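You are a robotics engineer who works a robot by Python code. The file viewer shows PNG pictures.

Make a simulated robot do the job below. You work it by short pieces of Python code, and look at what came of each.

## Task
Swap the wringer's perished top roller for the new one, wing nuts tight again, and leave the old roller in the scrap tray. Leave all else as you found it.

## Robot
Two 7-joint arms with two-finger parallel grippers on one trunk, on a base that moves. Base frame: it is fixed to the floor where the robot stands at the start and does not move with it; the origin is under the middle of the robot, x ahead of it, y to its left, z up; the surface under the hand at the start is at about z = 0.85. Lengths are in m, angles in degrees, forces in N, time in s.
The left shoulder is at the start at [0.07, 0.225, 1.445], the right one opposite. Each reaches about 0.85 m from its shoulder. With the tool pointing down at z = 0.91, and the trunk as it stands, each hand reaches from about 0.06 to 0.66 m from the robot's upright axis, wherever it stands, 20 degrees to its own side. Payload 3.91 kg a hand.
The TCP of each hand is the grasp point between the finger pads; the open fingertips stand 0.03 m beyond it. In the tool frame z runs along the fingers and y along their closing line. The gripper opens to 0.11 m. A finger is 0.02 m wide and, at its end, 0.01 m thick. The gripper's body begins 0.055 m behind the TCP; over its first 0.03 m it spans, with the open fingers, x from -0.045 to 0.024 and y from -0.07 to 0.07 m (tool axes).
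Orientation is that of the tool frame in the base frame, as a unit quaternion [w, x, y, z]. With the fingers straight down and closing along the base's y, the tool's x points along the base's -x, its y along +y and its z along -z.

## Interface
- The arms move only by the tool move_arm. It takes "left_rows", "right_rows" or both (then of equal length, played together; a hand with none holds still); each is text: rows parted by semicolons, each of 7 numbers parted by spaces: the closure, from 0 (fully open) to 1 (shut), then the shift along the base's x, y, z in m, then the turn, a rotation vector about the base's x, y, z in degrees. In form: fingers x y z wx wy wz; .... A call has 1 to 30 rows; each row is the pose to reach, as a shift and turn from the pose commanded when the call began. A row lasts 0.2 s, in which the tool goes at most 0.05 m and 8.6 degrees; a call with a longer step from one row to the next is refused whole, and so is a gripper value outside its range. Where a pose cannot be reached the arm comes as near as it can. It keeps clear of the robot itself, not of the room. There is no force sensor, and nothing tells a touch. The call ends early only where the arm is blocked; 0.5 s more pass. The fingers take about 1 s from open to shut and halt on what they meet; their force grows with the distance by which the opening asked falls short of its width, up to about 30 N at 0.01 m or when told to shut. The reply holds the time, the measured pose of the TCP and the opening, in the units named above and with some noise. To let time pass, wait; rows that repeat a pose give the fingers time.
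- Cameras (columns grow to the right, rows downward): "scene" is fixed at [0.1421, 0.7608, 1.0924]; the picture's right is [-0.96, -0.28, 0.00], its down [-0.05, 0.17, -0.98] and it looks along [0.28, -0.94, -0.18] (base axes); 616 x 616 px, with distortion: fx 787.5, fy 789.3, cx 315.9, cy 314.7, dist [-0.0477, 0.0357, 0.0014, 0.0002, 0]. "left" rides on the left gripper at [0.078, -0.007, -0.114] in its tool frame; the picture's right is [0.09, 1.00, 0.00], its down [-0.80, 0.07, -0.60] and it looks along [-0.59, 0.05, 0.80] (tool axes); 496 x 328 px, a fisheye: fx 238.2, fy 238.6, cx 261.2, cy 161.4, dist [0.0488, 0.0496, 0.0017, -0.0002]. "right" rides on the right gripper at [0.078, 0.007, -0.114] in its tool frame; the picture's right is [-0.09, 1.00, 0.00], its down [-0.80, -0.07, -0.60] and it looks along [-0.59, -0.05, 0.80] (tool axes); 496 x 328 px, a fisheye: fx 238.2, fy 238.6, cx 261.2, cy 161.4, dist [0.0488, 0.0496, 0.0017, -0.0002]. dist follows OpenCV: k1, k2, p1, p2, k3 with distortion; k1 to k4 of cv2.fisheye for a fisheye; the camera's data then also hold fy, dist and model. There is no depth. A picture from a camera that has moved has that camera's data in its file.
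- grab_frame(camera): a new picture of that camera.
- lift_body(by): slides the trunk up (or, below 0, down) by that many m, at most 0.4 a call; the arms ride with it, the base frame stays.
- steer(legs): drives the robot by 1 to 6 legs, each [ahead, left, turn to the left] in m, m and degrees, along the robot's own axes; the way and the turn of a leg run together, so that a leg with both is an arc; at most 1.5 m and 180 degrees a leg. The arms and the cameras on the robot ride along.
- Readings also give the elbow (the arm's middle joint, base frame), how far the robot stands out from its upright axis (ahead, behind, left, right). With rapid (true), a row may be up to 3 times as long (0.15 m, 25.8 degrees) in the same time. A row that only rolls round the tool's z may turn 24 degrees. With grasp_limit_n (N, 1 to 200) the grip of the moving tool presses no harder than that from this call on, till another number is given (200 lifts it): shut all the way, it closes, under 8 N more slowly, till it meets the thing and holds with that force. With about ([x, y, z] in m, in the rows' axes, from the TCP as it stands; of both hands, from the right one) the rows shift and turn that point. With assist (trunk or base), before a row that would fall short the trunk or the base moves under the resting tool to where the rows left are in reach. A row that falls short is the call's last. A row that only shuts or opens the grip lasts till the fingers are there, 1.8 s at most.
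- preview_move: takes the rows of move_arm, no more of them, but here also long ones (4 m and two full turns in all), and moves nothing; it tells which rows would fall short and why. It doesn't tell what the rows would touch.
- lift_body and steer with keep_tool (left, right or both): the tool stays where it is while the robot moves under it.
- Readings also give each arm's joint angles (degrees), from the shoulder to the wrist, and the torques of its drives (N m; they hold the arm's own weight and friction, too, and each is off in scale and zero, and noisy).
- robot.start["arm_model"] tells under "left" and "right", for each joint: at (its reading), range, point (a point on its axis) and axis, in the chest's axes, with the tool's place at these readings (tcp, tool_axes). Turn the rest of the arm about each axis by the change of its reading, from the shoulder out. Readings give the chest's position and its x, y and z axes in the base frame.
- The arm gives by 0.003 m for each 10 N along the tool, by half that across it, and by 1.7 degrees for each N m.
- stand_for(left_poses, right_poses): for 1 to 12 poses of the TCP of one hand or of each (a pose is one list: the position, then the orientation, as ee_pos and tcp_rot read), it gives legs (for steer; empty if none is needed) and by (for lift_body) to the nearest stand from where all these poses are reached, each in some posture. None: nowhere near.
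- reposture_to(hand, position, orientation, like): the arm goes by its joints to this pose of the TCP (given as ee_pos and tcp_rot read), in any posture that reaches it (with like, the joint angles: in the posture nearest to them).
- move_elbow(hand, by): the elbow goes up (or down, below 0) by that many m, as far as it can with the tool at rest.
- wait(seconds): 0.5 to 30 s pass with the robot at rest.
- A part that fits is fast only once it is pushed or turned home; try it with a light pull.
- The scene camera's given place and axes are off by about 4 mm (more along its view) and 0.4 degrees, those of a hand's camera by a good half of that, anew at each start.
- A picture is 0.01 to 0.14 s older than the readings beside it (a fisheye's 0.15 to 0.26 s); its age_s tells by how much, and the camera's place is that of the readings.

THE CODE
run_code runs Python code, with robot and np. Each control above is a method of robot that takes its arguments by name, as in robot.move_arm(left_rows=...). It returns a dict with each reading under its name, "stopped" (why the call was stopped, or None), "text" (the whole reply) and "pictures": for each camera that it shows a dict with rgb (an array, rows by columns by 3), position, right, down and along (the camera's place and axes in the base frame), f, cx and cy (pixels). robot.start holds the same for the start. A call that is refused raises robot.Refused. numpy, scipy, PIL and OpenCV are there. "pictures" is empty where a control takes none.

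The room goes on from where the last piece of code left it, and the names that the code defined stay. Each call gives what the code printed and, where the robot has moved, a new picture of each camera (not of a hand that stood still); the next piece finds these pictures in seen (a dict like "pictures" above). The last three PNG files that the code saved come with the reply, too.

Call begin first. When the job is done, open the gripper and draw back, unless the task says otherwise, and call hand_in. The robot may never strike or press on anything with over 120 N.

Request:
begin()

```text
The code runs in /workdir/runs/start0.
t: 0.0
left_ee_pos: [0.3897, 0.3255, 0.9661]
left_tcp_rot: [-0.001, 0.0, 1.0, 0.0]
left_finger_gap: 0.1103
left_joint angles: [-9.1, -2.1, 15.9, 104.3, 5.3, -95.0, -21.3]
left_joint torques: [6.34, 1.82, 0.18, 8.98, 0.0, -0.01, -0.01]
left_elbow: [0.042, 0.2195, 1.1445]
right_ee_pos: [0.4432, -0.0015, 1.0277]
right_tcp_rot: [0.0, 0.0, 1.0, -0.001]
right_finger_gap: 0.1101
right_joint angles: [10.1, -4.7, -32.5, 92.3, 6.1, -103.4, 26.8]
right_joint torques: [6.58, -5.83, 0.23, 6.49, 0.14, -0.14, -0.04]
right_elbow: [0.1418, -0.1904, 1.1532]
trunk travel left (down, up): [-0.94, 0.0]
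robot x, y, heading: [0.0002, -0.0045, 0.2]
stands out: [0.494, 0.265, 0.396, 0.284]
chest position: [0.0042, 0.0013, 1.4433]
chest axes: [[1.0, 0.0, -0.0028], [0.0, 1.0, -0.001], [0.0028, 0.001, 1.0]]
at 0 s; pictures: scene, right, left
```

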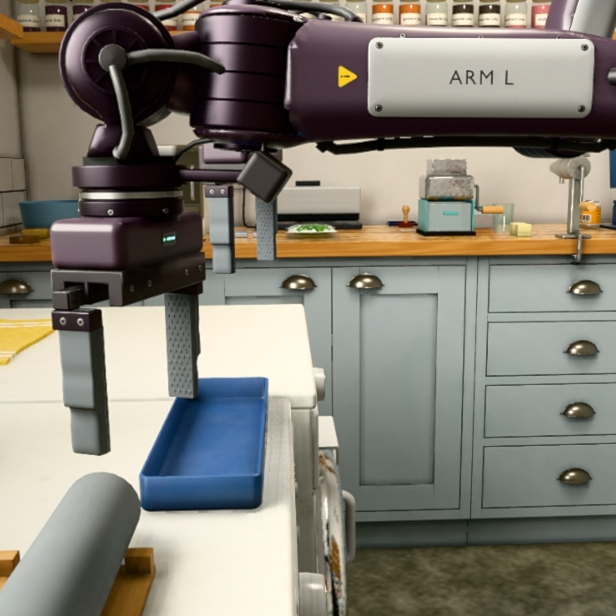

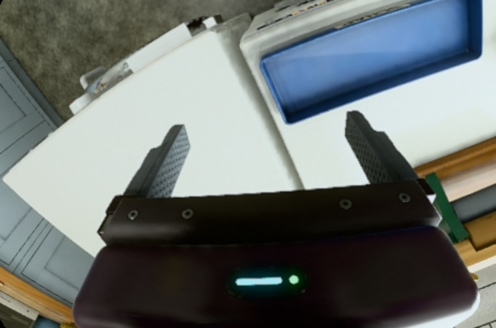

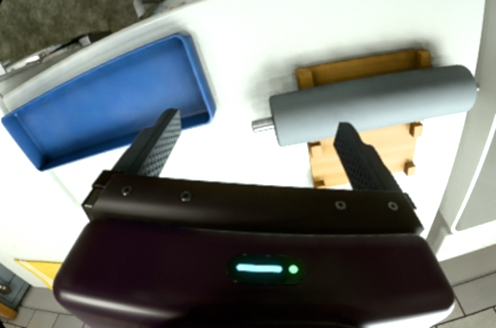

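```python
import numpy as np, cv2
from PIL import Image
s=robot.start
for k,v in s.items():
    if k not in('pictures','text'): print(k,v)
for c,p in s['pictures'].items():
    print(c,{k:v for k,v in p.items() if k!='rgb'})
for c in ['left','right']:
    Image.fromarray(s['pictures'][c]['rgb']).rotate(180).resize((1240,820),Image.LANCZOS).save(c+'0.png')
```

```text
stopped None
t 0.0
left_ee_pos [0.3897, 0.3255, 0.9661]
left_tcp_rot [-0.001, 0.0, 1.0, 0.0]
left_finger_gap 0.1103
left_joint angles [-9.1, -2.1, 15.9, 104.3, 5.3, -95.0, -21.3]
left_joint torques [6.34, 1.82, 0.18, 8.98, 0.0, -0.01, -0.01]
left_elbow [0.042, 0.2195, 1.1445]
right_ee_pos [0.4432, -0.0015, 1.0277]
right_tcp_rot [0.0, 0.0, 1.0, -0.001]
right_finger_gap 0.1101
right_joint angles [10.1, -4.7, -32.5, 92.3, 6.1, -103.4, 26.8]
right_joint torques [6.58, -5.83, 0.23, 6.49, 0.14, -0.14, -0.04]
right_elbow [0.1418, -0.1904, 1.1532]
trunk travel left (down, up) [-0.94, 0.0]
robot x, y, heading [0.0002, -0.0045, 0.2]
stands out [0.494, 0.265, 0.396, 0.284]
chest position [0.0042, 0.0013, 1.4433]
chest axes [[1.0, 0.0, -0.0028], [0.0, 1.0, -0.001], [0.0028, 0.001, 1.0]]
arm_model {'left': {'at': [-9.06, -2.14, 15.88, 104.34, 5.28, -94.96, -21.27], 'range': [[-66.0, 170.0], [-23.0, 147.0], [-147.0, 147.0], [2.0, 144.0], [-84.0, 84.0], [-115.0, 115.0], [-172.0, 172.0]], 'point': [[0.066, 0.1536, 0.0005], [0.066, 0.2236, 0.0006], [0.0521, 0.2203, -0.0883], [0.0386, 0.2181, -0.2988], [0.3131, 0.2969, -0.2928], [0.3827, 0.324, -0.286], [0.383, 0.3241, -0.341]], 'axis': [[0.0, -1.0, -0.001], [0.988, 0.0002, -0.1548], [0.1547, 0.0365, 0.9873], [0.2759, -0.9612, -0.0077], [-0.0851, -0.0324, 0.9958], [0.3629, -0.9318, 0.0007], [-0.0046, -0.001, 1.0]], 'slides': [False, False, False, False, False, False, False],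 'tcp': [0.3836, 0.3242, -0.476], 'tool_axes': [[-1.0, -0.0001, -0.0046], [-0.0001, 1.0, 0.001], [0.0046, 0.001, -1.0]]}, 'right': {'at': [10.09, -4.74, -32.46, 92.33, 6.12, -103.36, 26.79], 'range': [[-66.0, 170.0], [-23.0, 147.0], [-147.0, 147.0], [2.0, 144.0], [-84.0, 84.0], [-115.0, 115.0], [-172.0, 172.0]], 'point': [[0.066, -0.1564, 0.0002], [0.066, -0.2264, 0.0002], [0.082, -0.2189, -0.0881], [0.1356, -0.1906, -0.2901], [0.372, -0.0372, -0.2429], [0.4371, -0.0044, -0.2253], [0.4373, -0.0043, -0.2803]], 'axis': [[0.0, -1.0, -0.001], [-0.984, 0.0002, -0.1779], [0.1773, 0.0835, -0.9806], [0.5406, -0.8409, 0.0261], [0.2106, 0.1052, -0.9719], [0.4507, -0.8927, 0.0011], [0.0045, 0.0011, -1.0]], 'slides': [False, False, False, False, False, False, False], 'tcp': [0.4379, -0.0042, -0.4153], 'tool_axes': [[-1.0, 0.0, -0.0045], [0.0, 1.0, 0.0011], [0.0045, 0.0011, -1.0]]}}
scene {'position': array([0.1421, 0.7608, 1.0924]), 'right': array([-0.9591, -0.2832,  0.    ]), 'down': array([-0.0508,  0.1719, -0.9838]), 'along': array([ 0.2786, -0.9435, -0.1793]), 'f': 787.5, 'cx': 315.9, 'cy': 314.7, 'fy': 789.3, 'dist': array([-0.0477,  0.0357,  0.0014,  0.0002,  0.    ]), 'model': 'radial', 'age_s': 0.047}
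right {'position': array([0.3655, 0.0037, 1.1407]), 'right': array([0.0879, 0.9961, 0.0012]), 'down': array([ 0.8015, -0.0714,  0.5937]), 'along': array([ 0.5914, -0.0513, -0.8047]), 'f': 238.2, 'cx': 261.2, 'cy': 161.4, 'fy': 238.6, 'dist': array([ 0.0488,  0.0496,  0.0017, -0.0002]), 'model': 'fisheye', 'age_s': 0.248}
left {'position': array([0.3109, 0.3191, 1.0794]), 'right': array([-8.570e-02,  9.963e-01,  1.000e-04]), 'down': array([0.8012, 0.0688, 0.5945]), 'along': array([ 0.5923,  0.051 , -0.8041]), 'f': 238.2, 'cx': 261.2, 'cy': 161.4, 'fy': 238.6, 'dist': array([ 0.0488,  0.0496,  0.0017, -0.0002]), 'model': 'fisheye', 'age_s': 0.191}
at 0 s; pictures: left0.png, right0.png
```

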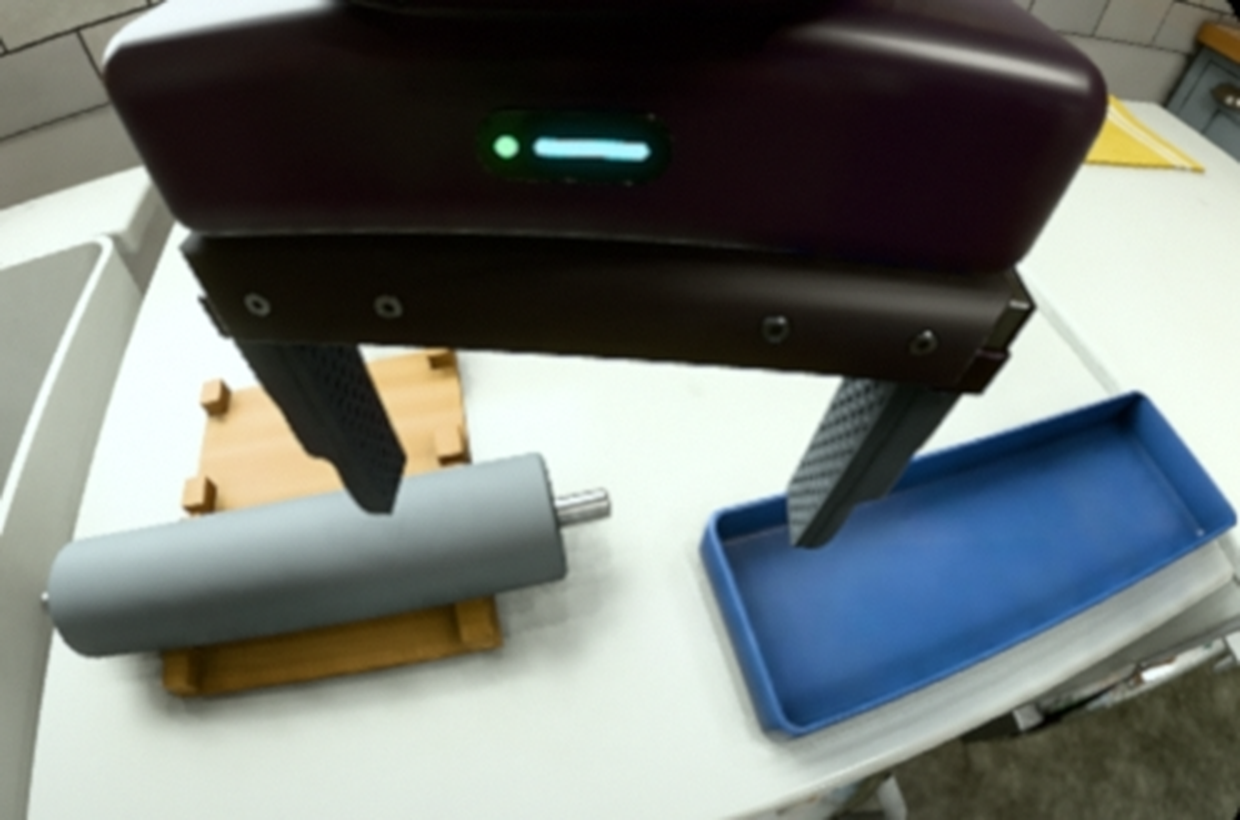

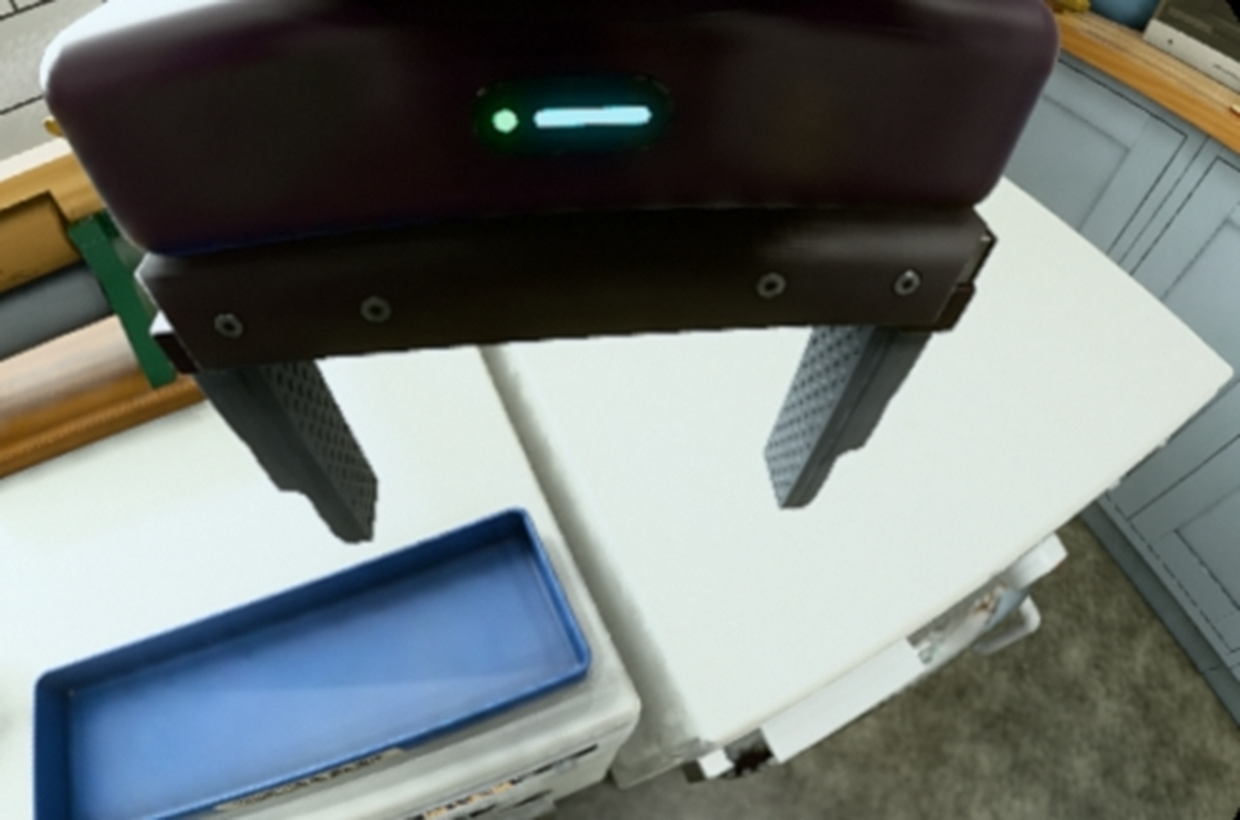

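```python
from scipy.spatial.transform import Rotation as R, Slerp
import time
state={'r':robot.start}
grip={'left':0.0,'right':0.0}
def q2R(q): return R.from_quat([q[1],q[2],q[3],q[0]])
def R2q(r):
    x,y,z,w=r.as_quat(); return [w,x,y,z]
DOWN=q2R([0,0,1,0])
cmd={h:(np.array(s[h+'_ee_pos']),q2R(s[h+'_tcp_rot'])) for h in('left','right')}
def meas(h):
    r=state['r']; return np.array(r[h+'_ee_pos']),q2R(r[h+'_tcp_rot'])
def upd(r):
    state['r']=r; return r
def show(r,hs=('left','right')):
    print('t',r['t'],'stopped',r['stopped'])
    for h in hs:
        print(h,r[h+'_ee_pos'],r[h+'_tcp_rot'],'gap',r[h+'_finger_gap'],'q',r[h+'_joint angles'],'tq',r[h+'_joint torques'])
def path(h,wps,step=0.03,ang=7.0):
    # wps: list of (pos,rot,grip); gives dense absolute poses
    p0,r0=cmd[h]; out=[]; g0=grip[h]
    for (p,r,g) in wps:
        p=p0 if p is None else np.array(p,float); r=r0 if r is None else r; g=g0 if g is None else g
        rv=(r*r0.inv()).as_rotvec()
        n=max(1,int(np.ceil(np.linalg.norm(p-p0)/step-1e-9)),int(np.ceil(np.degrees(np.linalg.norm(rv))/ang-1e-9)))
        for i in range(1,n+1):
            out.append((p0+(p-p0)*i/n,R.from_rotvec(rv*i/n)*r0,g))
        p0,r0,g0=p,r,g
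    return out
def rows(h,ps):
    p0,r0=cmd[h]
    return '; '.join('%.4f %.5f %.5f %.5f %.3f %.3f %.3f'%(g,*(p-p0),*np.degrees((r*r0.inv()).as_rotvec())) for p,r,g in ps)
def play(h,ps,**kw):
    r=None
    for i in range(0,len(ps),30):
        c=ps[i:i+30]
        r=upd(robot.move_arm(**{h+'_rows':rows(h,c)},**kw))
        grip[h]=c[-1][2]
        pm,rm=meas(h)
        if r['stopped'] or np.linalg.norm(pm-c[-1][0])>0.01:
            print('!!',r['text']); cmd[h]=(pm,rm); return r
        cmd[h]=(c[-1][0],c[-1][1])
    return r
def go(h,p=None,r=None,g=None,step=0.03,ang=7.0,**kw):
    return play(h,path(h,[(p,r,g)],step,ang),**kw)
def prev(h,wps):
    ps=path(h,wps,step=0.2,ang=30)
    return robot.preview_move(**{h+'_rows':rows(h,ps)})['text']
def ori(pitch=0,yaw=0,roll=0):
    # roll about the tool's axis first (about base z with the tool down), then pitch forward, then yaw
    return R.from_euler('z',yaw,degrees=True)*R.from_euler('y',-pitch,degrees=True)*R.from_euler('z',roll,degrees=True)*DOWN
def Kof(c): return np.array([[c['f'],0,c['cx']],[0,c.get('fy',c['f']),c['cy']],[0,0,1.]])
def Rof(c): return np.array([c['right'],c['down'],c['along']]).T
def ray(c,uv):
    uv=np.array(uv,float).reshape(-1,1,2)
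    if c['model']=='fisheye': n=cv2.fisheye.undistortPoints(uv,Kof(c),np.array(c['dist'],float))
    else: n=cv2.undistortPoints(uv,Kof(c),np.array(c['dist'],float))
    n=n.reshape(-1,2); d=np.c_[n,np.ones(len(n))]@Rof(c).T
    d/=np.linalg.norm(d,axis=1)[:,None]
    return d[0] if len(d)==1 else d
def proj(c,P):
    P=np.array(P,float).reshape(-1,3); X=(P-c['position'])@Rof(c)
    if c['model']=='fisheye':
        rr=np.hypot(X[:,0],X[:,1])+1e-12; th=np.arctan2(rr,X[:,2]); k=c['dist']
        td=th*(1+k[0]*th**2+k[1]*th**4+k[2]*th**6+k[3]*th**8)
        uv=np.c_[c['f']*td*X[:,0]/rr+c['cx'],c['fy']*td*X[:,1]/rr+c['cy']]
    else:
        uv=cv2.projectPoints(X,np.zeros(3),np.zeros(3),Kof(c),np.array(c['dist'],float))[0].reshape(-1,2)
    return uv[0] if len(uv)==1 else uv
def onplane(c,uv,ax,val):
    d=ray(c,uv); return c['position']+d*(val-c['position'][ax])/d[ax]
def tri(obs):
    A=np.zeros((3,3));b=np.zeros(3)
    for c,uv in obs:
        d=ray(c,uv); M=np.eye(3)-np.outer(d,d); A+=M; b+=M@c['position']
    P=np.linalg.solve(A,b)
    return P,[np.round(proj(c,P)-np.array(uv),1) for c,uv in obs]
V={}
def snap(cam,name):
    r=robot.grab_frame(camera=cam); V[name]=r['pictures'][cam]; return V[name]
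def big(c,name,box=None,sc=2.5,rot=True,grid=True):
    im=c['rgb']; H,W=im.shape[:2]
    x0,y0,x1,y1=box or (0,0,W,H)
    o=cv2.resize(im[y0:y1,x0:x1],None,fx=sc,fy=sc,interpolation=cv2.INTER_CUBIC)
    hh,ww=o.shape[:2]
    if rot: o=np.ascontiguousarray(o[::-1,::-1])
    if grid:
        st=50 if sc<3 else (20 if sc<7 else 10)
        for u in range(-(-x0//st)*st,x1,st):
            x=int((u-x0+.5)*sc); x=ww-1-x if rot else x
            cv2.line(o,(x,0),(x,10),(255,0,0),1); cv2.line(o,(x,hh-10),(x,hh),(255,0,0),1); cv2.putText(o,str(u),(x-12,22),0,0.42,(255,0,0),1)
        for v in range(-(-y0//st)*st,y1,st):
            y=int((v-y0+.5)*sc); y=hh-1-y if rot else y
            cv2.line(o,(0,y),(10,y),(255,0,0),1); cv2.line(o,(ww-10,y),(ww,y),(255,0,0),1); cv2.putText(o,str(v),(12,y+4),0,0.42,(255,0,0),1)
    Image.fromarray(o).save(name+'.png')
V['l0']=s['pictures']['left'];V['r0']=s['pictures']['right'];V['s0']=s['pictures']['scene']
print(onplane(V['r0'],(430,175),2,0.87),onplane(V['r0'],(496,150),2,0.85))
print(prev('left',[([0.36,0.33,1.12],None,None),([0.40,0.33,1.15],ori(40),None)]))
```

```text
[0.61900679 0.27242971 0.87      ] [0.59210548 0.43604083 0.85      ]
left hand would fall short: row 1, 2, 3 (row 1: the arm would meet the robot's body; short by 0.118 m and 0.0 degrees; another posture of the arm reaches the last pose; with assist the robot looks for a place from which the rows are in reach)
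at 0 s; pictures: scene
```

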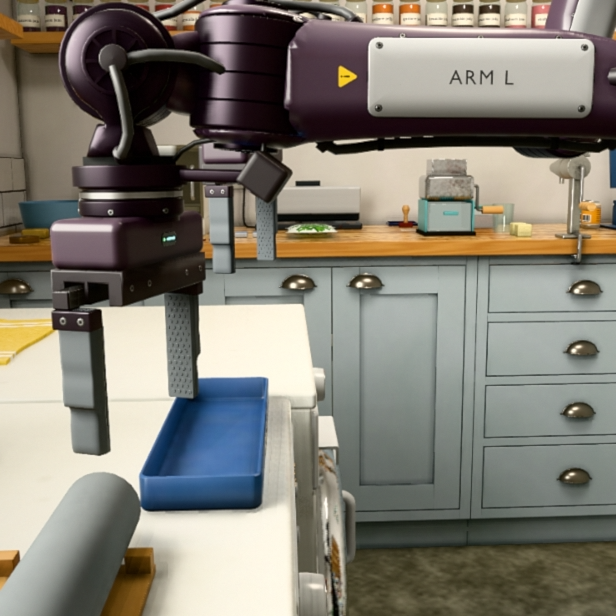

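```python
for tgt,pt in [([0.42,0.33,1.10],40),([0.43,0.33,1.12],50),([0.40,0.33,1.05],35),([0.45,0.33,1.15],45)]:
    ps=path('left',[(tgt,ori(pt),None)])
    print(tgt,pt,robot.preview_move(left_rows=rows('left',ps))['text'])
```

```text
[0.42, 0.33, 1.1] 40 left hand would fall short: row 3, 4, 5, 6 (row 3: the arm would meet the robot's body; short by 0.01 m and 3.0 degrees; another posture of the arm reaches the last pose; with assist the robot looks for a place from which the rows are in reach)
[0.43, 0.33, 1.12] 50 left hand would fall short: row 3, 4, 5, 6, 7, 8 (row 3: the arm would meet the robot's body; short by 0.02 m and 6.0 degrees; another posture of the arm reaches the last pose; with assist the robot looks for a place from which the rows are in reach)
[0.4, 0.33, 1.05] 35 left hand would fall short: row 3, 4, 5, 6 (row 3: the arm would meet the robot's body; short by 0.014 m and 6.0 degrees; another posture of the arm reaches the last pose; with assist the robot looks for a place from which the rows are in reach)
[0.45, 0.33, 1.15] 45 left hand would fall short: row 5, 6, 7 (row 5: the arm would meet the robot's body; short by 0.027 m and 6.0 degrees; another posture of the arm reaches the last pose; with assist the robot looks for a place from which the rows are in reach)
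at 0 s; pictures: scene
```

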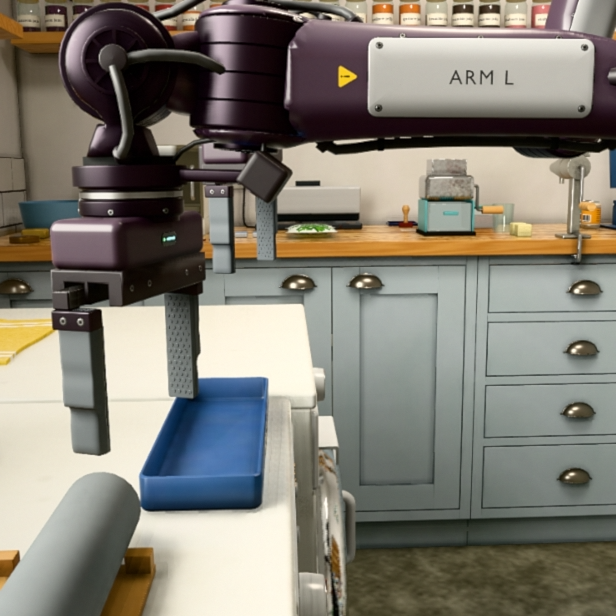

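```python
AM=s['arm_model']
def chest():
    r=state['r']; return np.array(r['chest position']),np.array(r['chest axes']).T
def fk(h,q,pts=False):
    m=AM[h]; Rr=np.eye(3); t=np.zeros(3); P=[]
    for i in range(7):
        a=np.array(m['axis'][i]); a=a/np.linalg.norm(a); p=np.array(m['point'][i])
        P.append(Rr@p+t)
        Ri=R.from_rotvec(a*np.radians(q[i]-m['at'][i])).as_matrix()
        t=t+Rr@(p-Ri@p); Rr=Rr@Ri
    cp,cR=chest()
    tcp=cp+cR@(Rr@np.array(m['tcp'])+t); Rt=cR@Rr@np.array(m['tool_axes']).T
    if pts: return tcp,R.from_matrix(Rt),[cp+cR@p for p in P]
    return tcp,R.from_matrix(Rt)
from scipy.optimize import least_squares
def ik(h,p,r,q0,w=1e-4):
    lo,hi=np.array(AM[h]['range']).T
    q0=np.clip(q0,lo+1.1,hi-1.1)
    def f(q):
        a,b=fk(h,q); return np.r_[(a-p)*10,(b*r.inv()).as_rotvec()*3,(q-q0)*w]
    o=least_squares(f,q0,bounds=(lo+1,hi-1)); e=f(o.x)
    return np.round(o.x,1),round(np.linalg.norm(e[:3])/10,4),round(np.degrees(np.linalg.norm(e[3:6])/3),1)
qL=s['left_joint angles']
print(fk('left',qL)[0])
for tgt,pt in [([0.39,0.33,1.12],0),([0.42,0.33,1.10],40),([0.45,0.33,1.15],45)]:
    q,e1,e2=ik('left',np.array(tgt),ori(pt),qL); print(q,e1,e2,np.round(fk('left',q,True)[2][3],3))
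for tgt,pt in [([0.39,0.33,1.05],0),([0.45,0.33,1.05],0),([0.48,0.33,1.1],20),([0.50,0.33,1.15],30),([0.45,0.40,1.1],30)]:
    ps=path('left',[(tgt,ori(pt),None)])
    print(tgt,pt,robot.preview_move(left_rows=rows('left',ps))['text'])
```

```text
[0.38585258 0.32539209 0.96550014]
[  -4.3   -1.4   18.1  122.3   -0.  -114.   -18.2] 0.0171 3.7 [0.067 0.224 1.143]
[   6.5  -22.    25.2  125.5   83.   -86.8 -115.7] 0.0147 3.4 [0.12  0.12  1.166]
[  11.3  -22.    23.5  127.1   83.   -86.1 -114.4] 0.0078 1.8 [0.143 0.12  1.171]
[0.39, 0.33, 1.05] 0 left hand would fall short: row 2, 3 (row 2: the arm would meet the robot's body; short by 0.018 m and 0.0 degrees; another posture of the arm reaches the last pose; with assist the robot looks for a place from which the rows are in reach)
[0.45, 0.33, 1.05] 0 left hand would fall short: row 2, 3, 4 (row 2: the arm would meet the robot's body; short by 0.005 m and 0.0 degrees; another posture of the arm reaches the last pose; with assist the robot looks for a place from which the rows are in reach)
[0.48, 0.33, 1.1] 20 every row is in reach
[0.5, 0.33, 1.15] 30 every row is in reach
[0.45, 0.4, 1.1] 30 every row is in reach
at 0 s; pictures: scene
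```

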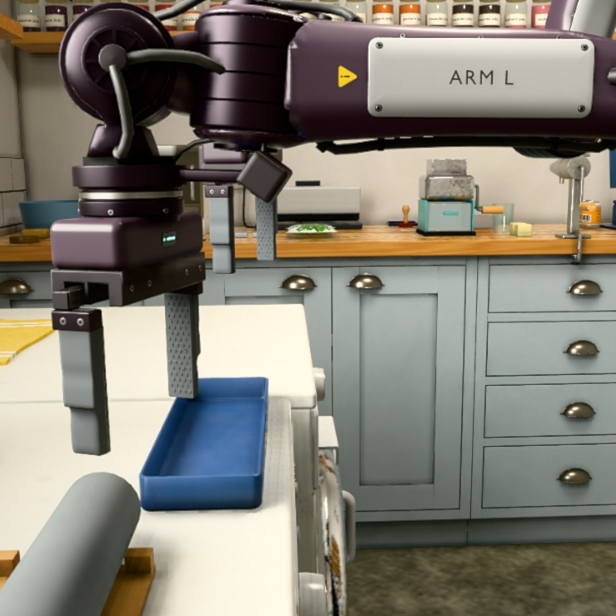

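```python
r=go('left',[0.45,0.40,1.10],ori(30)); show(r,['left'])
big(snap('left','l1'),'l1')
```

```text
t 3.4 stopped None
left [0.4476, 0.3974, 1.1007] [0.26, -0.001, 0.966, 0.0] gap 0.1103 q [8.3, -10.2, 28.0, 115.1, 61.5, -91.9, -91.1] tq [8.74, 2.71, -1.96, 8.37, -0.47, -0.08, -0.02]
at 3 s; pictures: scene, left, l1.png
```

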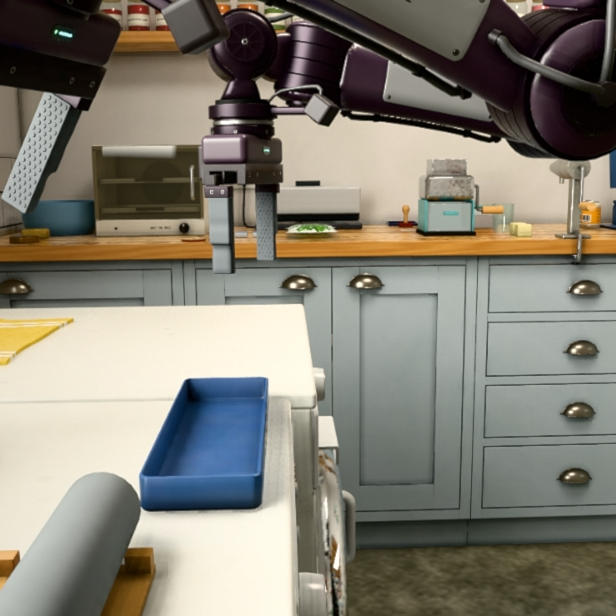

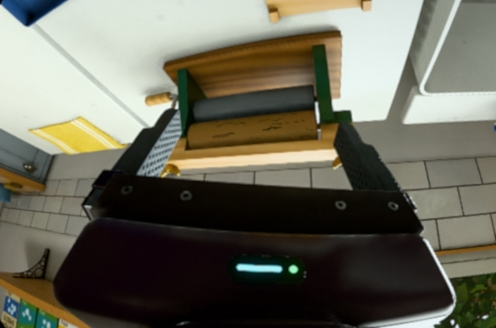

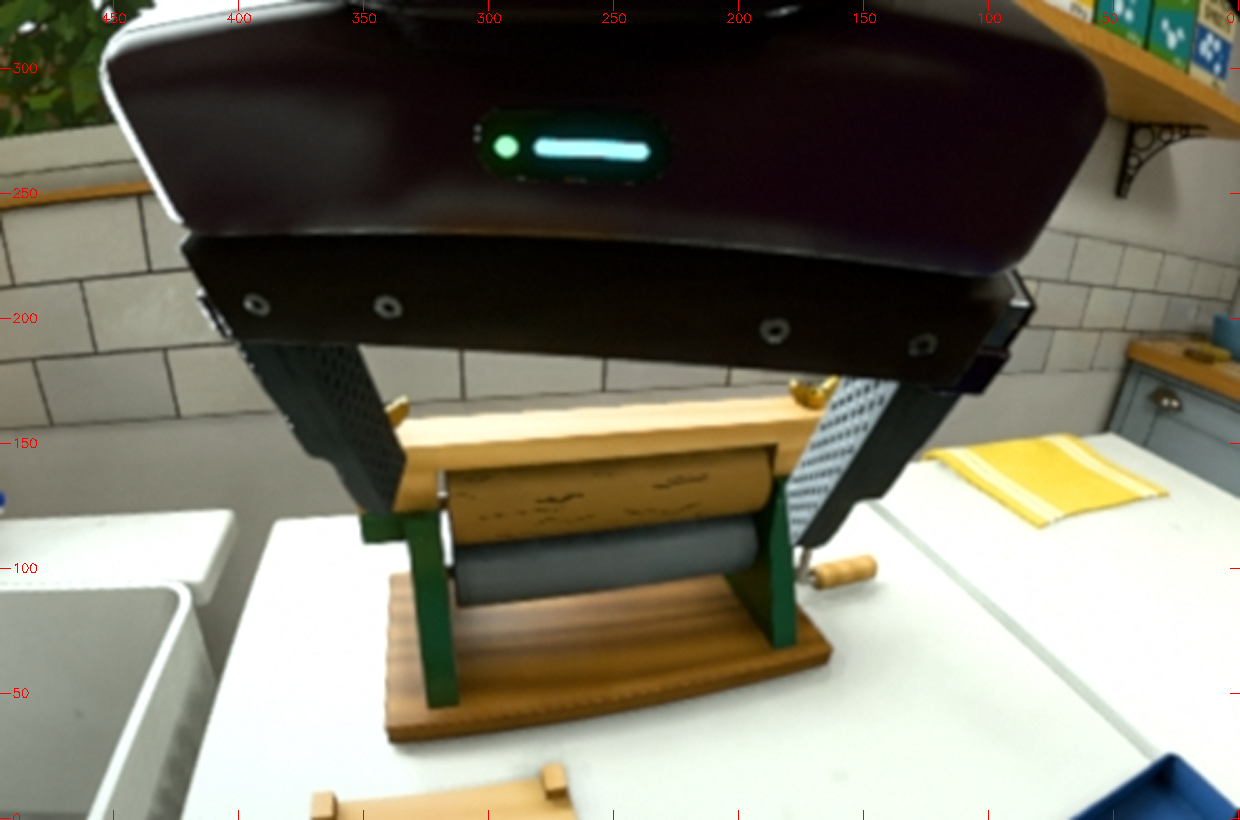

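```python
c=V['l1']
for n,uv,z in [('base FL bottom',(339,30),0.85),('base FR bottom',(163,61),0.85),('cheekL',(318,44),0.868),('cheekR',(181,68),0.868)]:
    print(n,onplane(c,uv,2,z))
for n,uv in [('nutR',(170,170)),('nutL',(338,161)),('roller',(250,130))]:
    print(n,onplane(c,uv,0,0.66))
for tgt,pt in [([0.50,0.40,1.20],35),([0.52,0.40,1.2],30),([0.50,0.40,1.22],40)]:
    ps=path('left',[(tgt,ori(pt),None)])
    print(tgt,pt,robot.preview_move(left_rows=rows('left',ps))['text'])
```

```text
base FL bottom [0.52702883 0.50877687 0.85      ]
base FR bottom [0.61983183 0.22327556 0.85      ]
cheekL [0.54574386 0.47914628 0.868     ]
cheekR [0.61881884 0.2617834  0.868     ]
nutR [0.66       0.27090249 1.03895455]
nutL [0.66       0.5354391  1.00326678]
roller [0.66       0.38910942 0.95937595]
[0.5, 0.4, 1.2] 35 every row is in reach
[0.52, 0.4, 1.2] 30 every row is in reach
[0.5, 0.4, 1.22] 40 every row is in reach
at 3 s; pictures: scene
```

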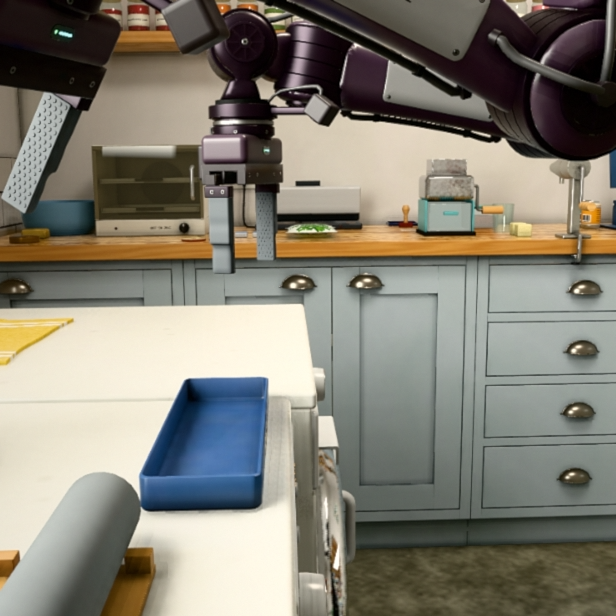

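```python
r=go('left',[0.53,0.38,1.17],ori(30,15)); show(r,['left'])
big(snap('left','l2'),'l2')
```

```text
t 4.7 stopped None
left [0.5278, 0.3783, 1.1709] [0.256, -0.125, 0.958, 0.034] gap 0.1103 q [14.1, 15.0, 0.9, 108.4, 65.3, -98.0, -49.1] tq [11.44, 3.79, 2.1, 7.67, -0.43, 0.41, -0.06]
at 5 s; pictures: scene, left, l2.png
```

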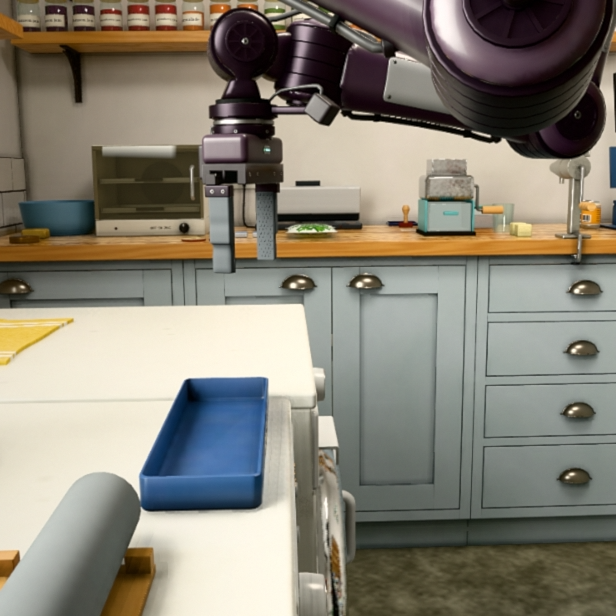

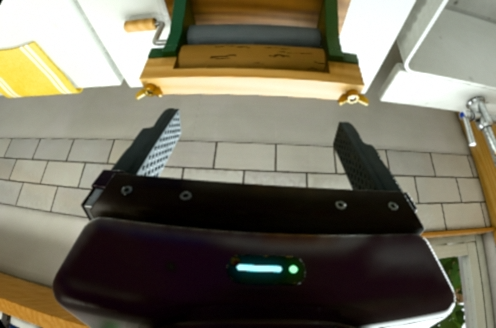

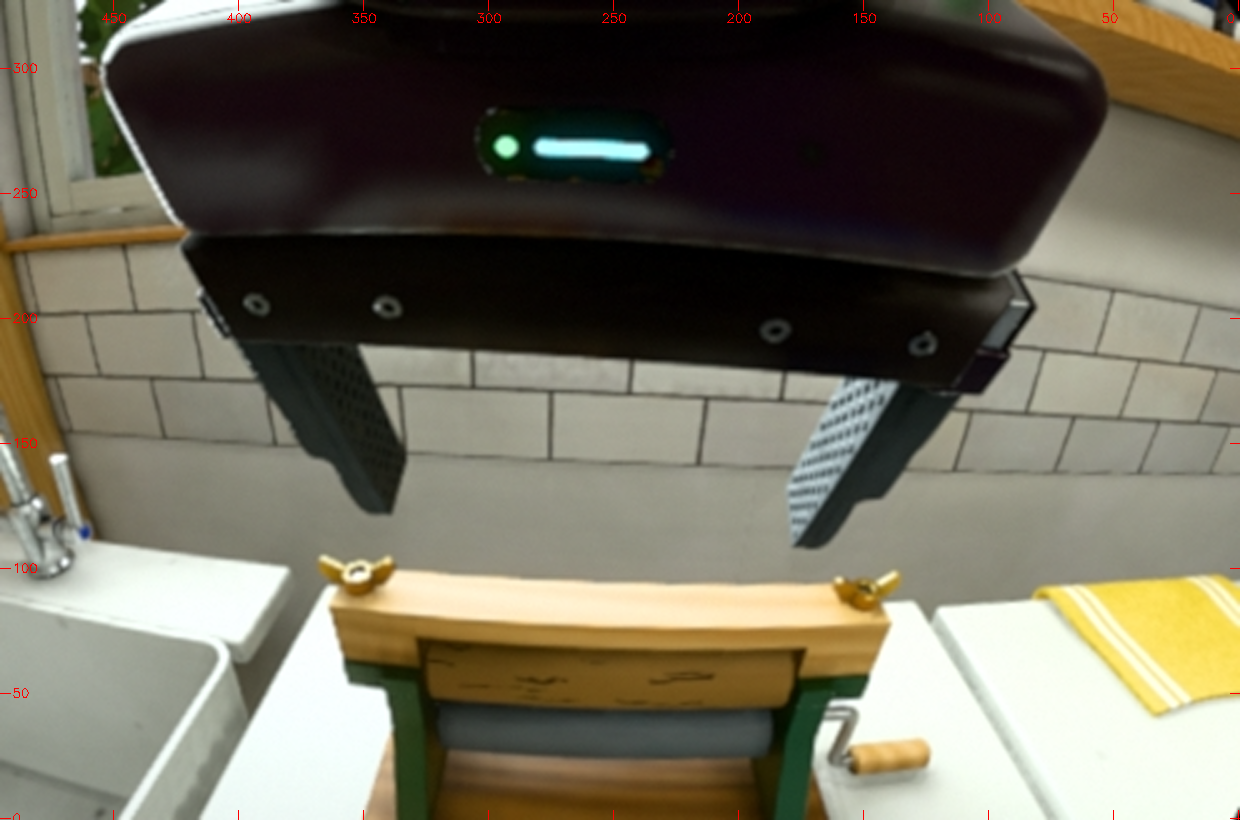

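```python
big(V['l2'],'a',(110,0,390,120),4.5)
print(tri([(V['l1'],(171,169)),(V['l2'],(149,90))]))
for tgt,pt in [([0.56,0.38,1.13],10),([0.58,0.38,1.12],5),([0.58,0.38,1.12],0)]:
    ps=path('left',[(tgt,ori(pt,15),None)])
    print(tgt,pt,robot.preview_move(left_rows=rows('left',ps))['text'])
```

```text
(array([0.68439044, 0.26395573, 1.02837747]), [array([0.2, 0.1]), array([-0.2, -0.1])])
[0.56, 0.38, 1.13] 10 left hand would fall short: row 1, 2, 3 (row 1: the arm would meet the robot's body; short by 0.01 m and 4.0 degrees; another posture of the arm reaches the last pose; with assist the robot looks for a place from which the rows are in reach)
[0.58, 0.38, 1.12] 5 left hand would fall short: row 1, 2, 3, 4 (row 1: the arm would meet the robot's body; short by 0.011 m and 4.0 degrees; another posture of the arm reaches the last pose; with assist the robot looks for a place from which the rows are in reach)
[0.58, 0.38, 1.12] 0 left hand would fall short: row 1, 2, 3, 4, 5 (row 1: the arm would meet the robot's body; short by 0.009 m and 4.0 degrees; another posture of the arm reaches the last pose; with assist the robot looks for a place from which the rows are in reach)
at 5 s; pictures: scene, a.png
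```

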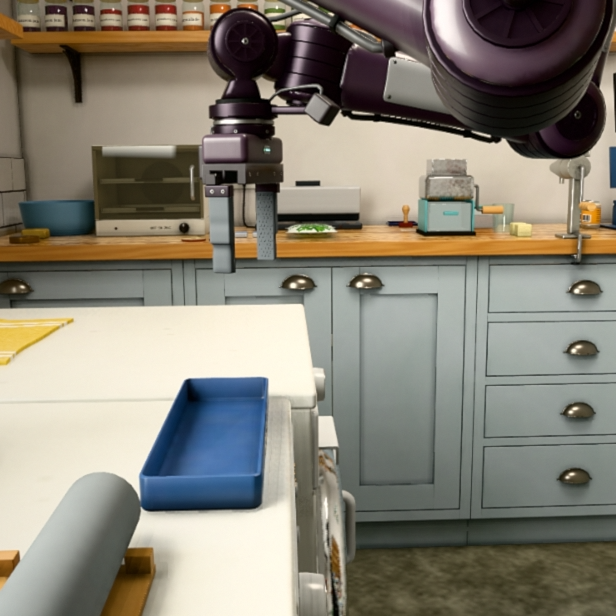

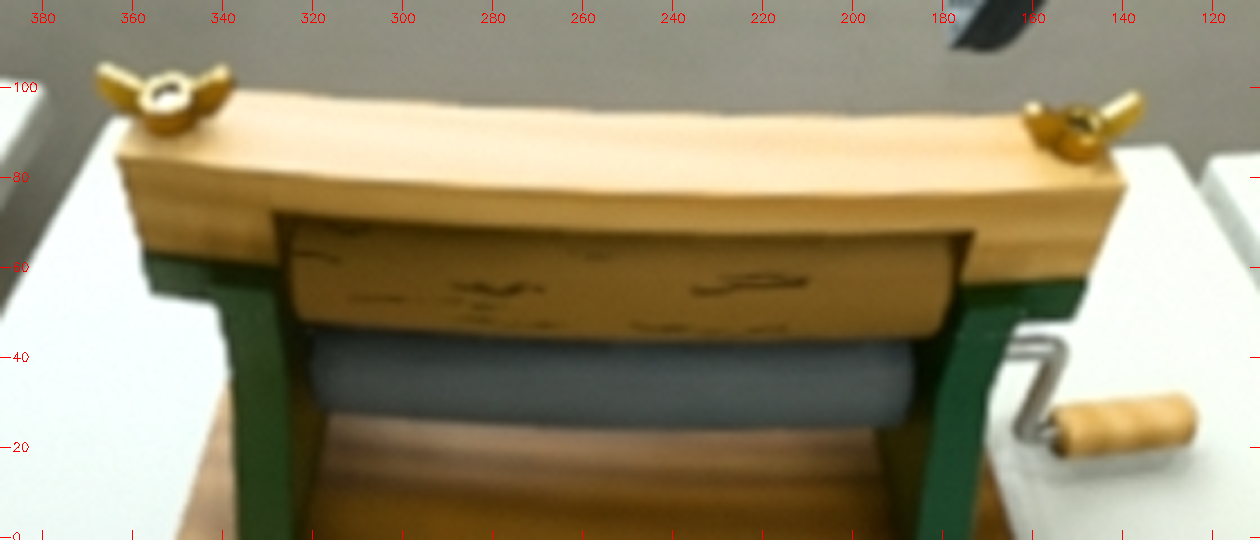

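```python
r=upd(robot.move_elbow(hand='left',by=0.15)); show(r,['left']); print(r['left_elbow'])
for tgt,pt in [([0.56,0.38,1.13],10),([0.58,0.38,1.12],5),([0.58,0.38,1.12],0)]:
    ps=path('left',[(tgt,ori(pt,15),None)])
    print(tgt,pt,robot.preview_move(left_rows=rows('left',ps))['text'])
```

```text
t 5.3 stopped None
left [0.5283, 0.3783, 1.1705] [0.258, -0.124, 0.958, 0.033] gap 0.1103 q [15.2, 17.0, -1.4, 107.3, 72.6, -99.2, -53.9] tq [12.23, 4.61, 2.04, 7.36, -0.4, 0.24, 0.01]
[0.1648, 0.3137, 1.1712]
[0.56, 0.38, 1.13] 10 left hand would fall short: row 1, 2, 3 (row 1: the arm would meet the robot's body; short by 0.013 m and 5.0 degrees; another posture of the arm reaches the last pose; with assist the robot looks for a place from which the rows are in reach)
[0.58, 0.38, 1.12] 5 left hand would fall short: row 1, 2, 3, 4 (row 1: the arm would meet the robot's body; short by 0.013 m and 5.0 degrees; another posture of the arm reaches the last pose; with assist the robot looks for a place from which the rows are in reach)
[0.58, 0.38, 1.12] 0 left hand would fall short: row 1, 2, 3, 4, 5 (row 1: the arm would meet the robot's body; short by 0.011 m and 4.0 degrees; another posture of the arm reaches the last pose; with assist the robot looks for a place from which the rows are in reach)
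at 5 s; pictures: scene
```

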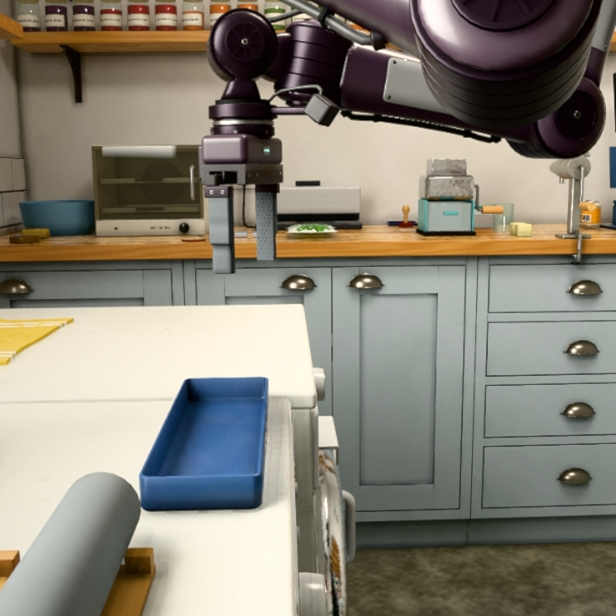

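```python
c=V['s0']
for uv in [(298,560),(292,402),(316,402),(304,306)]: print(uv,np.round(onplane(c,uv,2,0.85),3))
def ik2(h,p,r,q0,fix={},w=1e-4):
    lo,hi=np.array(AM[h]['range']).T
    q0=np.clip(q0,lo+1.1,hi-1.1)
    def f(q):
        a,b=fk(h,q); return np.r_[(a-p)*10,(b*r.inv()).as_rotvec()*3,(q-q0)*w,[(q[i]-v)*2e-3 for i,v in fix.items()]]
    o=least_squares(f,q0,bounds=(lo+1,hi-1)); e=f(o.x)
    return np.round(o.x,1),round(np.linalg.norm(e[:3])/10,4),round(np.degrees(np.linalg.norm(e[3:6])/3),1)
for tgt,pt in [([0.58,0.38,1.12],0),([0.58,0.38,1.12],10),([0.60,0.515,1.03],0),([0.684,0.264,1.03],0)]:
  for j2 in (0,30,60,85):
    q,e1,e2=ik2('left',np.array(tgt),ori(pt,15),np.array([30,j2,-j2/2,70,0,-90,0.]),{1:j2}); print(tgt,pt,q,e1,e2,np.round(fk('left',q,True)[2][3],3))
```

```text
(298, 560) [0.284 0.32  0.85 ]
(292, 402) [ 0.396 -0.01   0.85 ]
(316, 402) [ 0.372 -0.017  0.85 ]
(304, 306) [ 0.565 -0.593  0.85 ]
[0.58, 0.38, 1.12] 0 [  40.9    3.6   34.    67.7  -53.8 -113.9   37.4] 0.0 0.0 [0.279 0.255 1.23 ]
[0.58, 0.38, 1.12] 0 [  37.5   18.3   -8.    67.6   54.2 -114.   -41.5] 0.0 0.0 [0.261 0.317 1.23 ]
[0.58, 0.38, 1.12] 0 [  37.5   18.3   -8.    67.6   54.4 -114.   -41.6] 0.0001 0.0 [0.261 0.317 1.23 ]
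[0.58, 0.38, 1.12] 0 [  37.5   18.3   -8.1   67.5   54.5 -114.   -41.8] 0.0002 0.1 [0.261 0.317 1.23 ]
[0.58, 0.38, 1.12] 10 [  32.6    3.3   29.9   79.6  -48.  -104.6   32.7] 0.0 0.0 [0.247 0.253 1.202]
[0.58, 0.38, 1.12] 10 [  37.1   20.8  -15.4   69.2   83.  -112.8  -62.8] 0.0001 0.0 [0.257 0.327 1.231]
[0.58, 0.38, 1.12] 10 [  37.1   20.9  -15.5   69.3   83.  -113.   -62.7] 0.0005 0.0 [0.257 0.327 1.231]
[0.58, 0.38, 1.12] 10 [  37.1   21.   -15.7   69.4   83.  -113.1  -62.6] 0.0008 0.1 [0.257 0.328 1.231]
[0.6, 0.515, 1.03] 0 [ 55.1  19.2  20.2  23.7  33.9 -78.9 -45.4] 0.0001 0.0 [0.313 0.331 1.299]
[0.6, 0.515, 1.03] 0 [ 53.6  29.2  11.1  21.4 -36.3 -77.4  20.5] 0.0 0.0 [0.292 0.375 1.306]
[0.6, 0.515, 1.03] 0 [ 63.2  31.5  -1.7   6.7 -43.1 -67.5  27.9] 0.0002 0.0 [0.309 0.382 1.347]
[0.6, 0.515, 1.03] 0 [ 63.3  31.6  -1.9   6.6 -43.4 -67.3  28.1] 0.0004 0.0 [0.309 0.382 1.347]
[0.684, 0.264, 1.03] 0 [ 58.4   0.9   3.8  21.5  15.3 -79.4  -2.9] 0.0 0.0 [0.337 0.231 1.304]
[0.684, 0.264, 1.03] 0 [ 64.6   7.   -5.3  10.4 -27.5 -73.   37.5] 0.0002 0.0 [0.349 0.26  1.335]
[0.684, 0.264, 1.03] 0 [ 64.7   7.1  -5.6  10.2 -28.3 -72.8  38.2] 0.0005 0.1 [0.349 0.261 1.335]
[0.684, 0.264, 1.03] 0 [ 64.7   7.2  -5.8  10.2 -28.8 -72.7  38.7] 0.0008 0.1 [0.349 0.261 1.335]
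at 5 s; pictures: none, as the robot has not moved
```

```python
c=V['l2']
for n,uv in [('Lhub',(352,98.5)),('Rhub',(149,92)),('Lw1',(366,104)),('Lw2',(339,103))]:
    print(n,np.round(onplane(c,uv,2,1.032),4))
for tgt,pt in [([0.60,0.515,1.09],0),([0.59,0.51,1.09],10),([0.58,0.51,1.09],20)]:
    q,e1,e2=ik2('left',np.array(tgt),ori(pt,17),np.array([30,20,0,70,0,-90,0.]),{4:0}); print(tgt,pt,q,e1,e2,np.round(fk('left',q,True)[2][3],3))
    ps=path('left',[(tgt,ori(pt,17),None)])
    print(tgt,pt,robot.preview_move(left_rows=rows('left',ps))['text'])
```

```text
Lhub [0.5959 0.5228 1.032 ]
Rhub [0.6842 0.2653 1.032 ]
Lw1 [0.5964 0.5478 1.032 ]
Lw2 [0.6119 0.5128 1.032 ]
[0.6, 0.515, 1.09] 0 [ 46.2  21.6  19.4  45.4  -0.  -95.3 -11.7] 0.0 0.0 [0.284 0.342 1.267]
[0.6, 0.515, 1.09] 0 every row is in reach
[0.59, 0.51, 1.09] 10 [ 35.5  16.6  25.6  63.2  -0.  -92.1 -13.3] 0.0 0.0 [0.251 0.319 1.223]
[0.59, 0.51, 1.09] 10 every row is in reach
[0.58, 0.51, 1.09] 20 [ 28.2  11.3  31.3  75.2  -0.  -85.7 -16.6] 0.0 0.0 [0.224 0.294 1.195]
[0.58, 0.51, 1.09] 20 every row is in reach
at 5 s; pictures: scene
```

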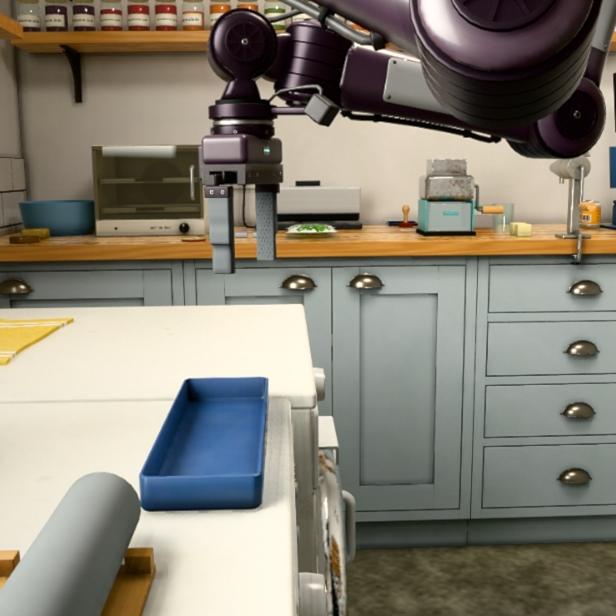

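```python
r=go('left',[0.596,0.522,1.105],ori(0,18)); show(r,['left'])
big(snap('left','l3'),'l3')
big(V['l3'],'a',(170,10,350,150),6)
```

```text
t 7.1 stopped None
left [0.5969, 0.522, 1.1062] [0.0, -0.157, 0.988, 0.0] gap 0.1103 q [51.6, 21.4, 10.6, 40.3, 44.2, -96.5, -49.3] tq [17.92, 4.7, -0.02, 8.51, -0.05, 0.07, -0.03]
at 7 s; pictures: scene, left, l3.png, a.png
```

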